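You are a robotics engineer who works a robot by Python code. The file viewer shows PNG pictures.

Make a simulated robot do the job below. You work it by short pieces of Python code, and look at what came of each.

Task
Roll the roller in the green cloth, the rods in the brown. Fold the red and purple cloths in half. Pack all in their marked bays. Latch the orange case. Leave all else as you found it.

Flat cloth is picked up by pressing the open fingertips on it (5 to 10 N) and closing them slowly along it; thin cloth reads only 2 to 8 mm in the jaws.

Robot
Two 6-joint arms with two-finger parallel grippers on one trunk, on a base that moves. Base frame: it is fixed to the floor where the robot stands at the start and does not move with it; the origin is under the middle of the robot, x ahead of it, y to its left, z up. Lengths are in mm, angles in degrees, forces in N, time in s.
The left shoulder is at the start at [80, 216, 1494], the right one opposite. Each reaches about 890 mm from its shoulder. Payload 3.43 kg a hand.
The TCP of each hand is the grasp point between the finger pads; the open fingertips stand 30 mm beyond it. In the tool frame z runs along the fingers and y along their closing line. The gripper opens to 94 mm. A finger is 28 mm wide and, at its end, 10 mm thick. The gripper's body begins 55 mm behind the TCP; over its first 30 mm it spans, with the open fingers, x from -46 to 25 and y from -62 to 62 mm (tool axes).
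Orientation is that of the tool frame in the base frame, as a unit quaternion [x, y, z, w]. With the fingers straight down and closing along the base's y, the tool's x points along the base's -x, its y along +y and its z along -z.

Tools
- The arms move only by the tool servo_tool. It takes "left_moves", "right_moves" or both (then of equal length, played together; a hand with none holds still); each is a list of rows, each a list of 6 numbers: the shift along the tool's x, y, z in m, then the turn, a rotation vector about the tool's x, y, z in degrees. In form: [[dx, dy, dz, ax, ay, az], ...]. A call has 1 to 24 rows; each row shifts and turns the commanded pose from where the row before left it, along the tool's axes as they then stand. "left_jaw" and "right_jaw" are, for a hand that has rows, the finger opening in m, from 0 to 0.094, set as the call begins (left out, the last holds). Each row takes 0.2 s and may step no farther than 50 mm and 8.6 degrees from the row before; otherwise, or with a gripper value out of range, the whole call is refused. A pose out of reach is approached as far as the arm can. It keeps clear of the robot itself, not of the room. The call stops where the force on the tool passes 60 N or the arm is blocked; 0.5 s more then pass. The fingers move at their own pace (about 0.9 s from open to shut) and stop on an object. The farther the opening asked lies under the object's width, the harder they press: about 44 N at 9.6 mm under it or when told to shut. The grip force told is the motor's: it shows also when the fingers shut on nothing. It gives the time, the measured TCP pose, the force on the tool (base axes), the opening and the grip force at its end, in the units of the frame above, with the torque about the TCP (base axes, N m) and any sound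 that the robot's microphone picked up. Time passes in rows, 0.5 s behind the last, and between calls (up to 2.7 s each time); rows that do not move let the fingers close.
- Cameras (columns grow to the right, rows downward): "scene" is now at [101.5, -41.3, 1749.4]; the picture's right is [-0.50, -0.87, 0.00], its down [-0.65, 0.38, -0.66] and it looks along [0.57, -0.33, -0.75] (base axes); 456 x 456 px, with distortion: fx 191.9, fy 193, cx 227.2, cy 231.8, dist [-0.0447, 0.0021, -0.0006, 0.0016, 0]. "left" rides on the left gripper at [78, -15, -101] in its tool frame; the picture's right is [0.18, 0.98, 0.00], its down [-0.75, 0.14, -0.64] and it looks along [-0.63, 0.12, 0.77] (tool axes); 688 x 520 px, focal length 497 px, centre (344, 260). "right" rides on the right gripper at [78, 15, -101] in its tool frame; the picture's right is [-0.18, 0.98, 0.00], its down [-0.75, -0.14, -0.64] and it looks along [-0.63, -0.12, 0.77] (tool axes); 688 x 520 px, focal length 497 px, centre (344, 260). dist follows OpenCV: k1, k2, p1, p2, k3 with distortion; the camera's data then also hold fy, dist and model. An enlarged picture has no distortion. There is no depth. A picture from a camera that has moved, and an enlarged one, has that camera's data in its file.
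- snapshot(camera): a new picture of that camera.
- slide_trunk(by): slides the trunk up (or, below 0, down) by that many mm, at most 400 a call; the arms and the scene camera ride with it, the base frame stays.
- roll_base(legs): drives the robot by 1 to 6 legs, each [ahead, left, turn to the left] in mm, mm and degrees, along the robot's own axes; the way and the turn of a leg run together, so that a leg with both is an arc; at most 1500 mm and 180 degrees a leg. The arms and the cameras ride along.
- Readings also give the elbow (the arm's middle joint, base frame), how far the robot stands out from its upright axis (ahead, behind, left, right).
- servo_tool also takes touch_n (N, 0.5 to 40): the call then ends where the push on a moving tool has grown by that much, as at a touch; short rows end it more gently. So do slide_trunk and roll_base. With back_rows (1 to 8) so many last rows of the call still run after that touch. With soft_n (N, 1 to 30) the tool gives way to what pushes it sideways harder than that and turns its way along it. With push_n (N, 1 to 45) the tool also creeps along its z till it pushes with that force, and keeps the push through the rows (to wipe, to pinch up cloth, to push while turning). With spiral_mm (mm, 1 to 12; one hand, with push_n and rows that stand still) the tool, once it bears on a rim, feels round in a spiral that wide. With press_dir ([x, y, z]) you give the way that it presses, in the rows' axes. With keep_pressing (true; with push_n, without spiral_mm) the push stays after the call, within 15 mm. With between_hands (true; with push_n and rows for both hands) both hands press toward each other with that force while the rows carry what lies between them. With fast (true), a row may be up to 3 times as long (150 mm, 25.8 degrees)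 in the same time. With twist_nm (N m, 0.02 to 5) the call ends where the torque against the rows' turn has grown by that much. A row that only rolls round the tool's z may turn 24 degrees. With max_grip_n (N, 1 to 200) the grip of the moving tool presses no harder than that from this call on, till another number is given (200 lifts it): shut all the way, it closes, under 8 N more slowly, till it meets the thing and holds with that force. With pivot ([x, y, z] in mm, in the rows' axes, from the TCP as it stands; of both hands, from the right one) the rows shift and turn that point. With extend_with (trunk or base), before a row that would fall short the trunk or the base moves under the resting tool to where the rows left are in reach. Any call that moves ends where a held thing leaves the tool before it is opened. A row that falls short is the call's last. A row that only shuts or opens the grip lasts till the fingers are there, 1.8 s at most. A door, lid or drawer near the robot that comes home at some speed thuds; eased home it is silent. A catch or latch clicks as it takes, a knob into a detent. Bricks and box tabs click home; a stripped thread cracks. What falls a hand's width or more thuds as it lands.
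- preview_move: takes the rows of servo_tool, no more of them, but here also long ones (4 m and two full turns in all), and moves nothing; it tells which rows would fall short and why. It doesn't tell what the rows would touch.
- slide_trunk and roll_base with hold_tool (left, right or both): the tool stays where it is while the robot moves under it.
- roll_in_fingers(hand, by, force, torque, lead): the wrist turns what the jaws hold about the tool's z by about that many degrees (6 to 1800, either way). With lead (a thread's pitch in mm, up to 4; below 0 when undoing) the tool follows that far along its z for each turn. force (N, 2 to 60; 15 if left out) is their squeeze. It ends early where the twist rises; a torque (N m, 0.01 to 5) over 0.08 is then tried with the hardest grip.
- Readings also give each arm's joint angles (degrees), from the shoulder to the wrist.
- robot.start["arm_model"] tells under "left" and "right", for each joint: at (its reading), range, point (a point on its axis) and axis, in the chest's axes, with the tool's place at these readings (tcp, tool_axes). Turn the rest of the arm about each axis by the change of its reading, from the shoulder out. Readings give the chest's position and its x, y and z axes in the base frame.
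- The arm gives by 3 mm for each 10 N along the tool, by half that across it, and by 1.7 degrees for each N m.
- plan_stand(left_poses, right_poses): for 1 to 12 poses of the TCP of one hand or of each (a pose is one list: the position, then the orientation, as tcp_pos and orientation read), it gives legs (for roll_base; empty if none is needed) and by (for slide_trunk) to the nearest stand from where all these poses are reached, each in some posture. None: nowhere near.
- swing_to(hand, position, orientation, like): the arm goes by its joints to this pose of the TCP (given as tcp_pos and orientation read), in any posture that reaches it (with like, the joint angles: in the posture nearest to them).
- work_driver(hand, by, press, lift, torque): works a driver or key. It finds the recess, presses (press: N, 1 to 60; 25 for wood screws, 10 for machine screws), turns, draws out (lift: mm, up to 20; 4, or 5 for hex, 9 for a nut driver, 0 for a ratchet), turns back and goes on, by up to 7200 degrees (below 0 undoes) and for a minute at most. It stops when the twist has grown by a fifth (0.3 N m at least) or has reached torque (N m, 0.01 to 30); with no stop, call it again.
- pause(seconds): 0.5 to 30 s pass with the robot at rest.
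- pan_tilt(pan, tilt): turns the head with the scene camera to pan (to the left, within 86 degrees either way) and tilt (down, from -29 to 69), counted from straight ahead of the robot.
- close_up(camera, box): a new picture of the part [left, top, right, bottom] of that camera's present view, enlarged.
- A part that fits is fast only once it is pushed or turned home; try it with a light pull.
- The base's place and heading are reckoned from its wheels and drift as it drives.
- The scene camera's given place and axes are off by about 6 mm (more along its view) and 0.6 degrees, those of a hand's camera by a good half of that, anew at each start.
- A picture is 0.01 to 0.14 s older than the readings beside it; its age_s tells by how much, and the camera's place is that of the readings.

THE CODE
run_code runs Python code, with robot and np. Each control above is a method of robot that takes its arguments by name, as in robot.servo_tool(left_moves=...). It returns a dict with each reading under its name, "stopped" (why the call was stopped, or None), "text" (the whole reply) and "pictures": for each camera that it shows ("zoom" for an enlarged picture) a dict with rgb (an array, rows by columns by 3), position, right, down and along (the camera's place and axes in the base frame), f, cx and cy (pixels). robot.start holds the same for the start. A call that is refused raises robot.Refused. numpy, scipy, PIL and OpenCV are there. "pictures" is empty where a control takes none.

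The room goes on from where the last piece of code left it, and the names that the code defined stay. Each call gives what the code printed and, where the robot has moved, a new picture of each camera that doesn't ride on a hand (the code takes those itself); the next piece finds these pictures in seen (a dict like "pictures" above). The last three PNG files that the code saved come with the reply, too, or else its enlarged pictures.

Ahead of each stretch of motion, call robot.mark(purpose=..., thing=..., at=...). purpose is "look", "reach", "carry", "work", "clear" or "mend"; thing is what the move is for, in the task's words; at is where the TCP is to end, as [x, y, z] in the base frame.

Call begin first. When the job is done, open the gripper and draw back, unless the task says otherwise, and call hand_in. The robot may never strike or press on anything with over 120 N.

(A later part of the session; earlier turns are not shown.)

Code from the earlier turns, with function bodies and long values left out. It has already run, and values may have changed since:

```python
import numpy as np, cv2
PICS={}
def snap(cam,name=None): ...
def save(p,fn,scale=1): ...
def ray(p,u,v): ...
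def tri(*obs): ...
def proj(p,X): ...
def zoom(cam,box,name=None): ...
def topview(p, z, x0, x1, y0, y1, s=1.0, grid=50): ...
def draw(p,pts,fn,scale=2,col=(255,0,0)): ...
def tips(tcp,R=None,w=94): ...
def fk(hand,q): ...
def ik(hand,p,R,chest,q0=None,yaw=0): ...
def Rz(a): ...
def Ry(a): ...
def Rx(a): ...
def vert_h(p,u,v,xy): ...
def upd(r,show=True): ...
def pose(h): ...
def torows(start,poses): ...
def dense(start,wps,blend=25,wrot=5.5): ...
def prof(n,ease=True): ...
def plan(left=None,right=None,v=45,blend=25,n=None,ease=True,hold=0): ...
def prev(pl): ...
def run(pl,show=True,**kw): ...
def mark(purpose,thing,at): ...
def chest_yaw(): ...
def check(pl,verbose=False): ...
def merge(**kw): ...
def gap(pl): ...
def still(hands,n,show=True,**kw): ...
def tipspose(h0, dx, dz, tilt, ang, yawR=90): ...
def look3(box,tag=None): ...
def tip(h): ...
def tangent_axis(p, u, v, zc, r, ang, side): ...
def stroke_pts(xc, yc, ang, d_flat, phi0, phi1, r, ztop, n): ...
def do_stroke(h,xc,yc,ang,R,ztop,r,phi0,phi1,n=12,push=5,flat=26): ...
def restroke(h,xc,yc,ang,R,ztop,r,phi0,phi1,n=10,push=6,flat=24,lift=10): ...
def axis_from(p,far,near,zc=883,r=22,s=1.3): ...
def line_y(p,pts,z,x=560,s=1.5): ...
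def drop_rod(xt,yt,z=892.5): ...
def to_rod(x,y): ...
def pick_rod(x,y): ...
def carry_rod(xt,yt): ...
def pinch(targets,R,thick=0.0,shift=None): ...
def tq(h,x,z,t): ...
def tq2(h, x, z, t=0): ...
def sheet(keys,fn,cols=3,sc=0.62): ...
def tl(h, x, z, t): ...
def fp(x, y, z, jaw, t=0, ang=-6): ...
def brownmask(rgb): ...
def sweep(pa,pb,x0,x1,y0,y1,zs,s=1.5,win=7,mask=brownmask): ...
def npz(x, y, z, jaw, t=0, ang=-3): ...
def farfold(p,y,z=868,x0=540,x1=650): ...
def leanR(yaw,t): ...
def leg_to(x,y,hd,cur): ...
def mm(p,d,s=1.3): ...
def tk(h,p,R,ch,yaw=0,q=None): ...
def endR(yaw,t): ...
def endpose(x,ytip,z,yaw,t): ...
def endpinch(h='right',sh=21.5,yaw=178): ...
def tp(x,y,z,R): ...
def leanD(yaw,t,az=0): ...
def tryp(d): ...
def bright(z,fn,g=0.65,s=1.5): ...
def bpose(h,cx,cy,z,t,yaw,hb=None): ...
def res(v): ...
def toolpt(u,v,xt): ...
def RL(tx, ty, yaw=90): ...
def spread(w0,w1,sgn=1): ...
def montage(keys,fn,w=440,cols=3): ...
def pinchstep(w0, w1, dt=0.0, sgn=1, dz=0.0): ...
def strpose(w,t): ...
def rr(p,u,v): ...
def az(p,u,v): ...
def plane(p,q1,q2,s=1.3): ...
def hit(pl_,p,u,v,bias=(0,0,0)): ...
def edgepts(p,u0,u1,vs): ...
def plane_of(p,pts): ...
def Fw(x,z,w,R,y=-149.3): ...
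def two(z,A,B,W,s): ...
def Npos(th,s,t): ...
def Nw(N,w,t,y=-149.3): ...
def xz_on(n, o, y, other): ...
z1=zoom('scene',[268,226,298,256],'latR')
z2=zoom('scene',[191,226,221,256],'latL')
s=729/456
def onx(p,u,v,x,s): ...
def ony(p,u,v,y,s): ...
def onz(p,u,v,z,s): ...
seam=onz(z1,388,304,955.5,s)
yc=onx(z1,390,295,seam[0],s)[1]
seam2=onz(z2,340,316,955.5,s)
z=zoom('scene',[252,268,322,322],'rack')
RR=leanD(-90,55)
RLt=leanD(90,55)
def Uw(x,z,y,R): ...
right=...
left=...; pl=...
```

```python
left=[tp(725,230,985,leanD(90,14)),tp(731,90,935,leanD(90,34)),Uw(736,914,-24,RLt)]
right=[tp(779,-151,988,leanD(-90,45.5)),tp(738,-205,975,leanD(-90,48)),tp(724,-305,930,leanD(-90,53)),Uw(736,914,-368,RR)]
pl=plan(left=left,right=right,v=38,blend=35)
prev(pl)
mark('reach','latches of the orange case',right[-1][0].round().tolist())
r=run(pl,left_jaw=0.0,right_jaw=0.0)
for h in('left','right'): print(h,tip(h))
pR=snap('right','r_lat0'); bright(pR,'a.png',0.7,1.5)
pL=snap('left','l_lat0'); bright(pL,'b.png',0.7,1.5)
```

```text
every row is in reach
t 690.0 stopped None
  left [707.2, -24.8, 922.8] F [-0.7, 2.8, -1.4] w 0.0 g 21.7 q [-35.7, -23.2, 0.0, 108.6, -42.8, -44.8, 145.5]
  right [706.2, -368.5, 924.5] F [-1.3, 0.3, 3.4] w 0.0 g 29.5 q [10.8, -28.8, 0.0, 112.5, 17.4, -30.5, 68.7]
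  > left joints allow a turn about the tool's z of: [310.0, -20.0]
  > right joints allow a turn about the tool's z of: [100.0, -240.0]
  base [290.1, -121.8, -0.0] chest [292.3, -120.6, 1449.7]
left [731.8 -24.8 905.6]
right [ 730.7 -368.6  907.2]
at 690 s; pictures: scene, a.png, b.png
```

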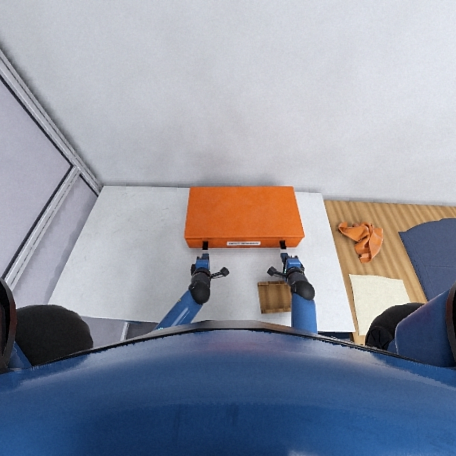

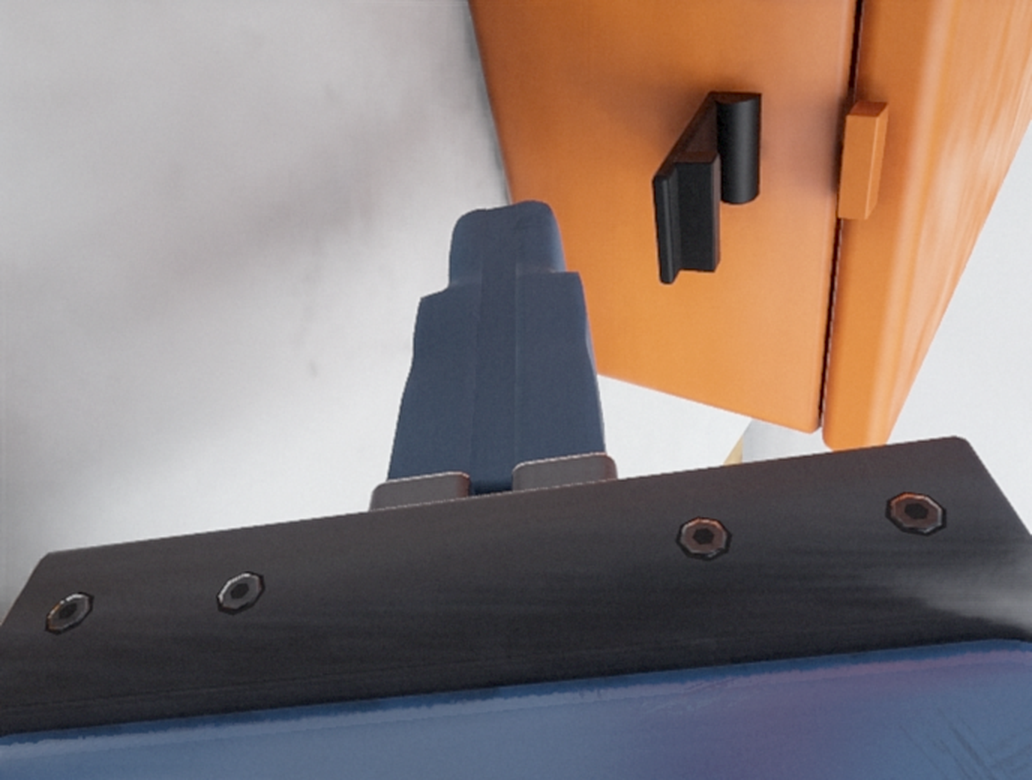

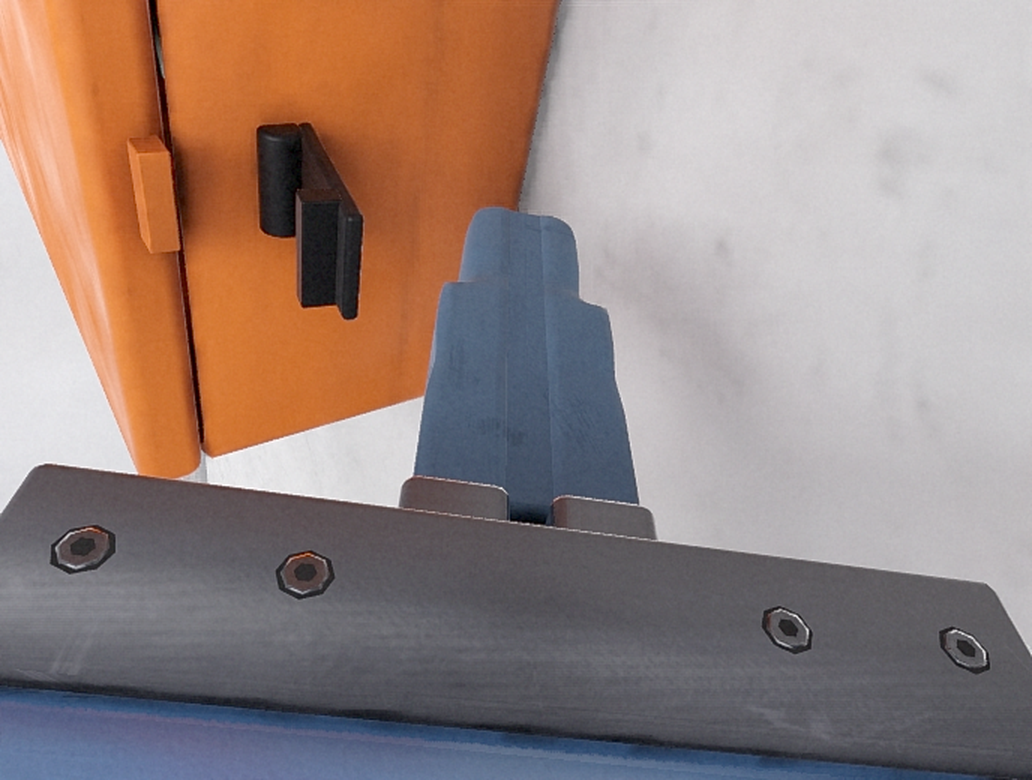

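```python
s=1.5
print('RIGHT')
tb=onx(pR,856,100,789,s); print('tab back near side',tb, 'far',onx(pR,838,196,789,s))
for y in(-354,-356,-358):
    print(y,{k:tuple(ony(pR,u,v,y,s)[[0,2]].round(1)) for k,(u,v) in dict(end_lo=(653,182),end_hi=(664,178),rib_top=(716,156),root_lo=(709,94),barrel=(738,97),tab_lo=(862,117),tab_hi=(884,114)).items()})
print('end y', tri((pR,659/s,180/s),(z1,324/(729/456),541/(729/456))), tri((pR,668/s,283/s),(z1,440/(729/456),541/(729/456))))
print('LEFT')
print('tab back near side',onx(pL,158,137,787,s))
for y in(-34,-36,-38):
    print(y,{k:tuple(ony(pL,u,v,y,s)[[0,2]].round(1)) for k,(u,v) in dict(end_lo=(362,217),end_hi=(350,214),rib_top=(299,199),root_lo=(310,124),barrel=(279,130),tab_lo=(158,153),tab_hi=(131,151)).items()})
print('end y', tri((pL,356/s,216/s),(z2,406/(729/456),553/(729/456))), tri((pL,349/s,318/s),(z2,290/(729/456),553/(729/456))))
z=zoom('left',[60,0,260,220],'zLL'); bright(z,'a.png',0.55,1.4)
z=zoom('right',[420,40,620,210],'zRR'); bright(z,'b.png',0.55,1.4)
```

```text
RIGHT
tab back near side [ 789.  -355.6  954.5] far [ 789.  -376.7  952.8]
-354 {'end_lo': (np.float64(744.5), np.float64(932.5)), 'end_hi': (np.float64(746.4), np.float64(933.7)), 'rib_top': (np.float64(756.7), np.float64(939.2)), 'root_lo': (np.float64(785.0), np.float64(925.1)), 'barrel': (np.float64(784.0), np.float64(932.0)), 'tab_lo': (np.float64(777.4), np.float64(958.9)), 'tab_hi': (np.float64(779.2), np.float64(962.2))}
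-356 {'end_lo': (np.float64(748.1), np.float64(930.4)), 'end_hi': (np.float64(750.1), np.float64(931.7)), 'rib_top': (np.float64(760.7), np.float64(937.4)), 'root_lo': (np.float64(789.9), np.float64(922.9)), 'barrel': (np.float64(789.0), np.float64(930.0)), 'tab_lo': (np.float64(782.1), np.float64(957.7)), 'tab_hi': (np.float64(784.0), np.float64(961.2))}
-358 {'end_lo': (np.float64(751.8), np.float64(928.4)), 'end_hi': (np.float64(753.8), np.float64(929.7)), 'rib_top': (np.float64(764.7), np.float64(935.6)), 'root_lo': (np.float64(794.8), np.float64(920.6)), 'barrel': (np.float64(793.9), np.float64(928.0)), 'tab_lo': (np.float64(786.8), np.float64(956.5)), 'tab_hi': (np.float64(788.8), np.float64(960.1))}
end y (array([ 741.5, -353.4,  935.1]), [1.4, 1.4]) (array([ 742.4, -376.4,  934.6]), [2.0, 2.0])
LEFT
tab back near side [787.  -33.6 957.3]
-34 {'end_lo': (np.float64(745.9), np.float64(932.9)), 'end_hi': (np.float64(747.6), np.float64(934.5)), 'rib_top': (np.float64(755.3), np.float64(941.2)), 'root_lo': (np.float64(787.5), np.float64(925.3)), 'barrel': (np.float64(785.5), np.float64(933.2)), 'tab_lo': (np.float64(779.0), np.float64(959.5)), 'tab_hi': (np.float64(780.7), np.float64(963.8))}
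-36 {'end_lo': (np.float64(742.6), np.float64(934.6)), 'end_hi': (np.float64(744.2), np.float64(936.2)), 'rib_top': (np.float64(751.7), np.float64(942.7)), 'root_lo': (np.float64(782.9), np.float64(927.3)), 'barrel': (np.float64(781.0), np.float64(934.9)), 'tab_lo': (np.float64(774.7), np.float64(960.4)), 'tab_hi': (np.float64(776.4), np.float64(964.6))}
-38 {'end_lo': (np.float64(739.3), np.float64(936.3)), 'end_hi': (np.float64(740.8), np.float64(937.9)), 'rib_top': (np.float64(748.1), np.float64(944.1)), 'root_lo': (np.float64(778.4), np.float64(929.2)), 'barrel': (np.float64(776.5), np.float64(936.6)), 'tab_lo': (np.float64(770.4), np.float64(961.4)), 'tab_hi': (np.float64(772.0), np.float64(965.5))}
end y (array([738. , -38.4, 937.8]), [0.6, 0.6]) (array([738.8, -15.6, 937.5]), [1.2, 1.2])
at 690 s; pictures: a.png, b.png
```

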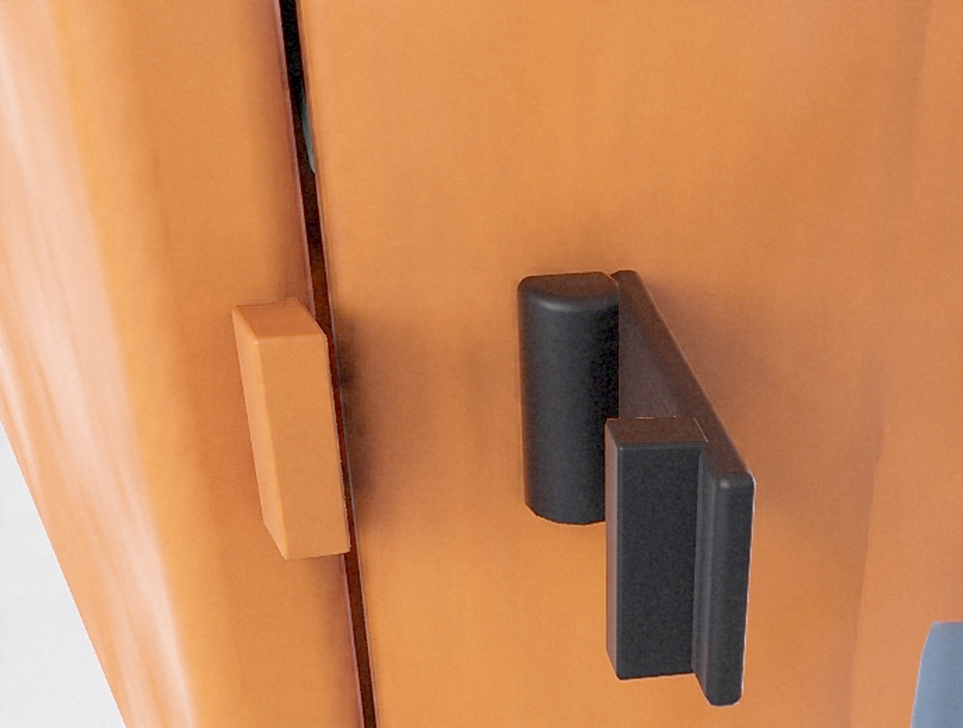

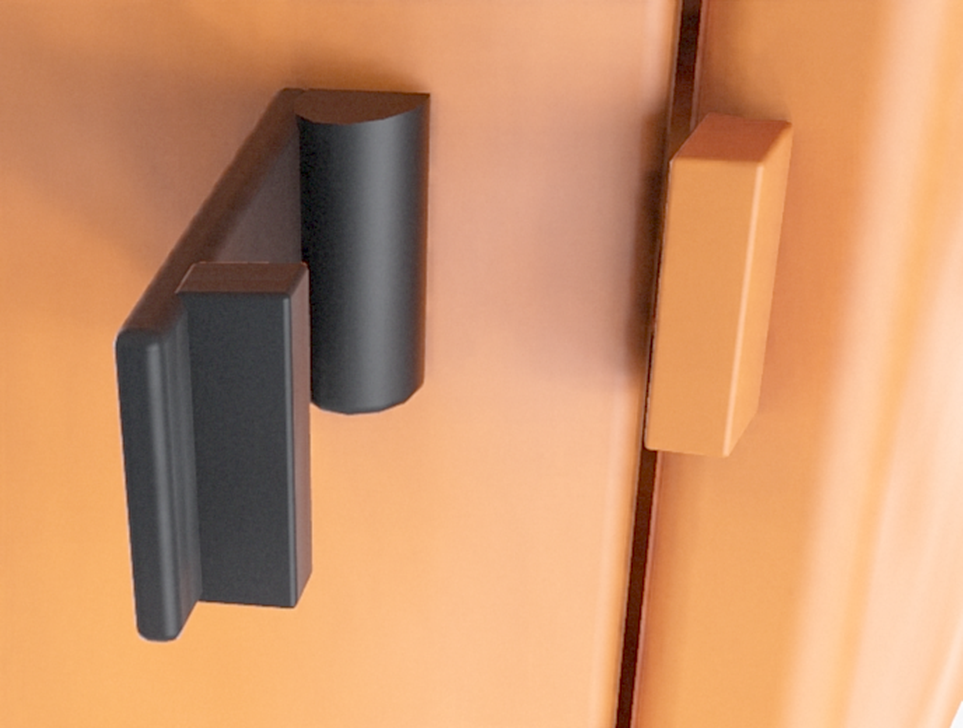

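```python
arc=[(749,917),(755,924),(757,935),(758.5,945),(762,954),(767.5,961)]
right=[Uw(x,z,-366.7,RR) for x,z in arc]; left=[Uw(x,z,-23.2,RLt) for x,z in arc]
pl=plan(left=left,right=right,v=9,blend=4)
check(pl); prev(pl)
mark('work','latches of the orange case',right[-1][0].round().tolist())
r=run(pl,touch_n=18)
def Upos(h):
    R=pose(h)[1]; return tip(h)+10*np.array([-R[2,2],0,R[0,2]])
for h in('left','right'): print(h,Upos(h))
pR=snap('right','r_lat1'); pL=snap('left','l_lat1')
z=zoom('left',[200,40,460,260],'zLL1'); bright(z,'b.png',0.55,1.3)
z=zoom('right',[230,40,490,260],'zRR1'); bright(z,'a.png',0.55,1.3)
```

```text
left rows 9 ik worst 0.0 elbow min z 1097 end q [-31. -20.   0. 115. -34. -49. 132.]
right rows 9 ik worst 0.0 elbow min z 1106 end q [  9. -25.   0. 118.  11. -39.  76.]
every row is in reach
t 693.5 stopped None
  left [736.8, -22.7, 969.8] F [-3.3, 0.2, -2.2] w 0.0 g 21.5 q [-31.1, -20.2, 0.0, 115.1, -34.2, -49.7, 133.1]
  right [736.1, -366.1, 968.9] F [-1.8, -1.0, 3.0] w 0.0 g 30.6 q [8.8, -25.2, 0.0, 118.3, 11.8, -38.9, 75.6]
  > left joints allow a turn about the tool's z of: [300.0, -40.0]
  > right joints allow a turn about the tool's z of: [90.0, -250.0]
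  > heard: click, click
  base [290.1, -121.8, -0.0] chest [292.3, -120.5, 1449.7]
left [767.1 -22.5 960.8]
right [ 766.4 -366.   959.9]
at 693 s; pictures: scene, b.png, a.png
```

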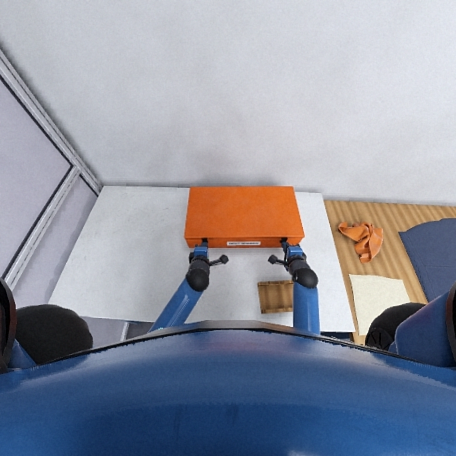

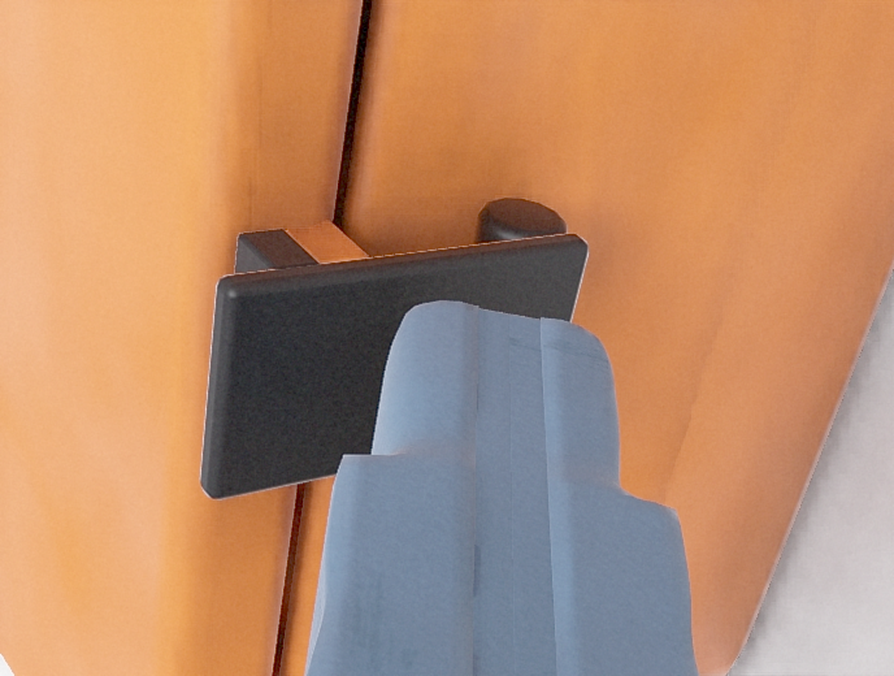

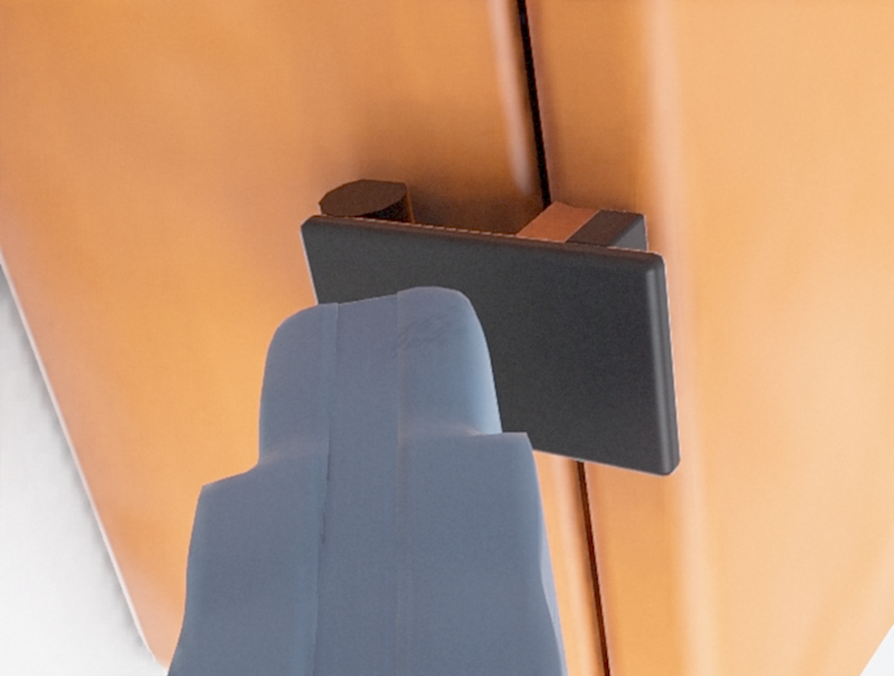

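```python
zR=PICS['zRR1']; zL=PICS['zLL1']; s=894/zR['rgb'].shape[1]
for y in(-354,-355,-356): print('R',y,{k:tuple(float(v) for v in ony(zR,u,v,y,s)[[0,2]].round(1)) for k,(u,v) in dict(bot=(305,226),top=(660,266),rib_in_top=(642,214),rib_in_bot=(600,210),tab_in_bot=(553,202)).items()})
for y in(-33,-34,-35): print('L',y,{k:tuple(float(v) for v in ony(zL,u,v,y,s)[[0,2]].round(1)) for k,(u,v) in dict(bot=(585,246),top=(222,290),rib_in_top=(239,234),rib_in_bot=(285,229),tab_in_bot=(331,221)).items()})
z=zoom('scene',[172,170,320,270],'zl7'); save(z,'a.png',1.6)
```

```text
R -354 {'bot': (775.4, 932.8), 'top': (776.0, 974.3), 'rib_in_top': (785.5, 967.4), 'rib_in_bot': (785.4, 962.8), 'tab_in_bot': (786.1, 957.0)}
R -355 {'bot': (777.1, 931.1), 'top': (777.7, 973.3), 'rib_in_top': (787.4, 966.3), 'rib_in_bot': (787.3, 961.6), 'tab_in_bot': (788.0, 955.7)}
R -356 {'bot': (778.9, 929.5), 'top': (779.5, 972.3), 'rib_in_top': (789.3, 965.2), 'rib_in_bot': (789.3, 960.4), 'tab_in_bot': (790.0, 954.4)}
L -33 {'bot': (777.2, 930.6), 'top': (777.8, 974.0), 'rib_in_top': (787.9, 966.9), 'rib_in_bot': (787.9, 961.7), 'tab_in_bot': (788.5, 955.9)}
L -34 {'bot': (775.5, 932.2), 'top': (776.1, 974.9), 'rib_in_top': (786.0, 968.0), 'rib_in_bot': (786.0, 962.8), 'tab_in_bot': (786.7, 957.2)}
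L -35 {'bot': (773.8, 933.8), 'top': (774.4, 975.9), 'rib_in_top': (784.2, 969.0), 'rib_in_bot': (784.2, 964.0), 'tab_in_bot': (784.8, 958.4)}
at 693 s; pictures: a.png
```

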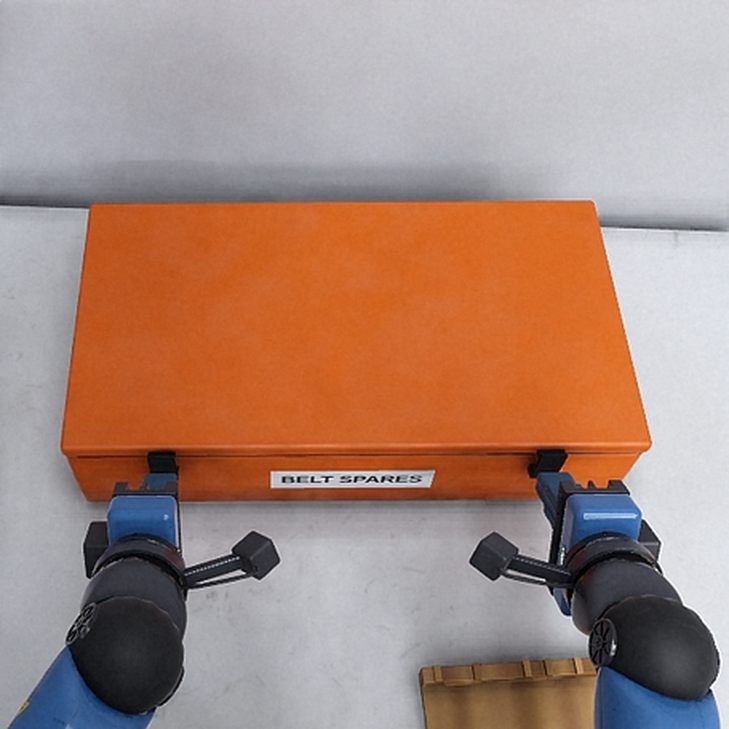

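```python
right=[tp(730,-366,978,leanD(-90,52)),tp(685,-375,1065,leanD(-90,36))]
left=[tp(730,-21,978,leanD(90,52)),tp(685,10,1065,leanD(90,36))]
pl=plan(left=left,right=right,v=32,blend=20)
check(pl); 
kw={h+'_moves':torows(pose(h),ps) for h,ps in pl.items()}
t=robot.preview_move(**kw)['text']; print(t)
if 'every row is in reach' in t:
    mark('clear','latches of the orange case',right[-1][0].round().tolist())
    r=run(pl,left_jaw=0.07,right_jaw=0.07)
    z=zoom('scene',[172,170,320,270],'zl8'); save(z,'a.png',1.6)
    z=zoom('scene',[268,226,298,256],'latR2'); bright(z,'b.png',0.55,1.2)
    z=zoom('scene',[191,226,221,256],'latL2'); bright(z,'c.png',0.55,1.2)
```

```text
left rows 6 ik worst 0.0 elbow min z 1095 end q [-26. -19.   0. 146. -15. -93. 111.]
right 5 [ 667. -375. 1089.] [ 13. -22.   0. 147.   8. -90.  80.] 2.7
right rows 6 ik worst 2.7 elbow min z 1099 end q [ 13. -22.   0. 147.   8. -90.  80.]
right hand would fall short: row 6 (row 6: joint 3 at its end (1 is at the shoulder); short by 6.0 mm and 1.0 degrees; the last pose is in reach with the trunk moved by 50.0 mm; with extend_with the robot looks for a place from which the rows are in reach)
at 693 s; pictures: scene
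```

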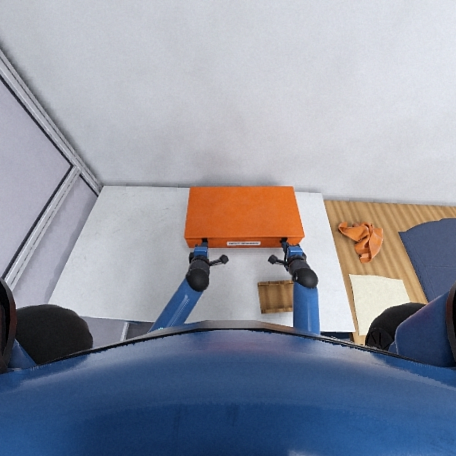

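```python
right=[tp(728,-366,976,leanD(-90,52)),tp(672,-370,1020,leanD(-90,38))]
left=[tp(728,-22,976,leanD(90,52)),tp(672,-15,1020,leanD(90,38))]
pl=plan(left=left,right=right,v=30,blend=20)
check(pl); 
kw={h+'_moves':torows(pose(h),ps) for h,ps in pl.items()}
t=robot.preview_move(**kw)['text']; print(t)
if 'every row is in reach' in t:
    mark('clear','latches of the orange case',right[-1][0].round().tolist())
    r=run(pl,left_jaw=0.07,right_jaw=0.07)
    z=zoom('scene',[172,170,320,270],'zl8'); save(z,'a.png',1.6)
    z=zoom('scene',[268,226,298,256],'latR2'); bright(z,'b.png',0.55,1.2)
    z=zoom('scene',[191,226,221,256],'latL2'); bright(z,'c.png',0.55,1.2)
```

```text
left rows 5 ik worst 0.0 elbow min z 1099 end q [-35. -24.   0. 139. -21. -83. 122.]
right rows 5 ik worst 0.0 elbow min z 1110 end q [ 12. -30.   0. 142.   8. -75.  78.]
every row is in reach
t 695.6 stopped None
  left [653.9, -14.0, 1044.3] F [1.9, 1.2, -3.9] w 69.6 g 0.1 q [-34.9, -24.0, 0.0, 139.3, -20.6, -82.9, 121.4]
  right [654.0, -369.3, 1044.2] F [0.5, -0.3, 2.1] w 69.6 g 0.1 q [11.4, -29.9, 0.0, 142.6, 6.8, -75.3, 79.0]
  > left joints allow a turn about the tool's z of: [290.0, -50.0]
  > right joints allow a turn about the tool's z of: [90.0, -250.0]
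  base [290.1, -121.8, -0.0] chest [292.3, -120.5, 1449.7]
at 696 s; pictures: scene, a.png, b.png, c.png
```

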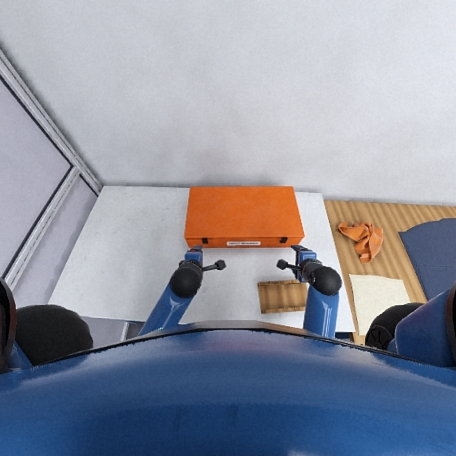

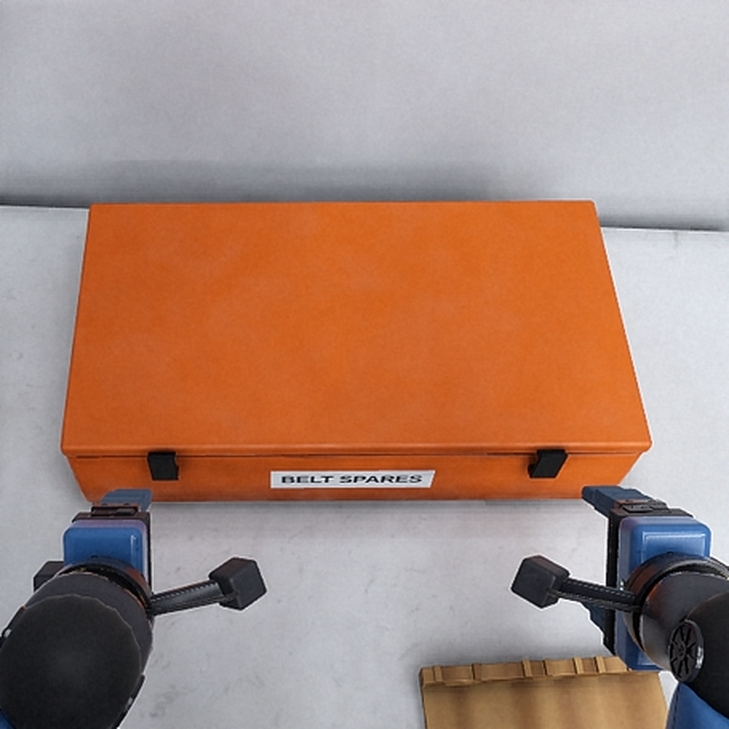

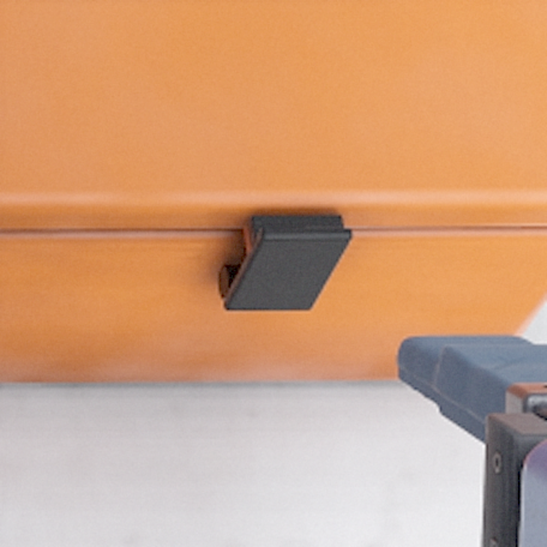

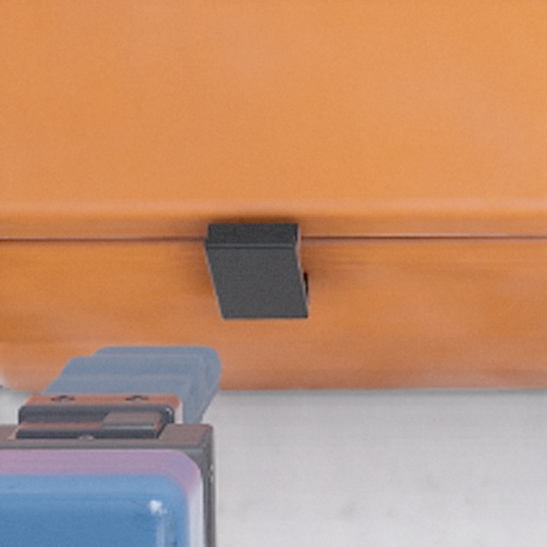

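```python
save(robot.start['pictures']['scene'],'a.png',2)
s=snap('scene','final'); save(s,'b.png',2)
```

```text
at 696 s; pictures: a.png, b.png
```

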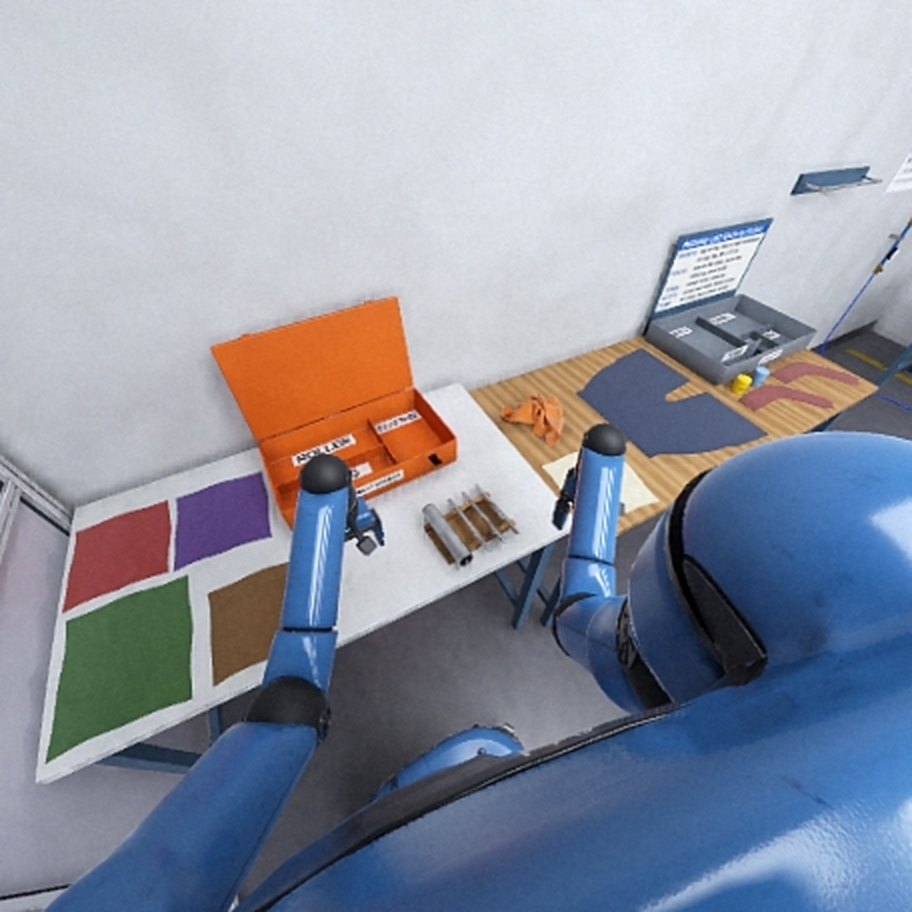

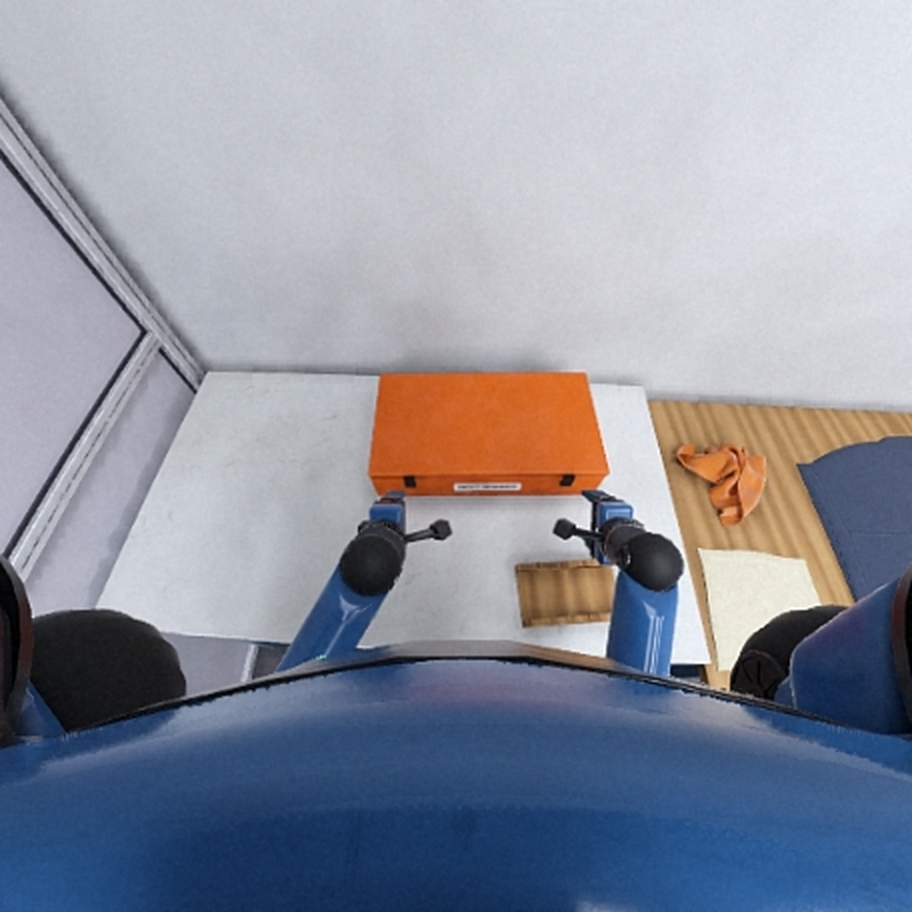

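Request:
hand_in()

```text
Handed in.
```

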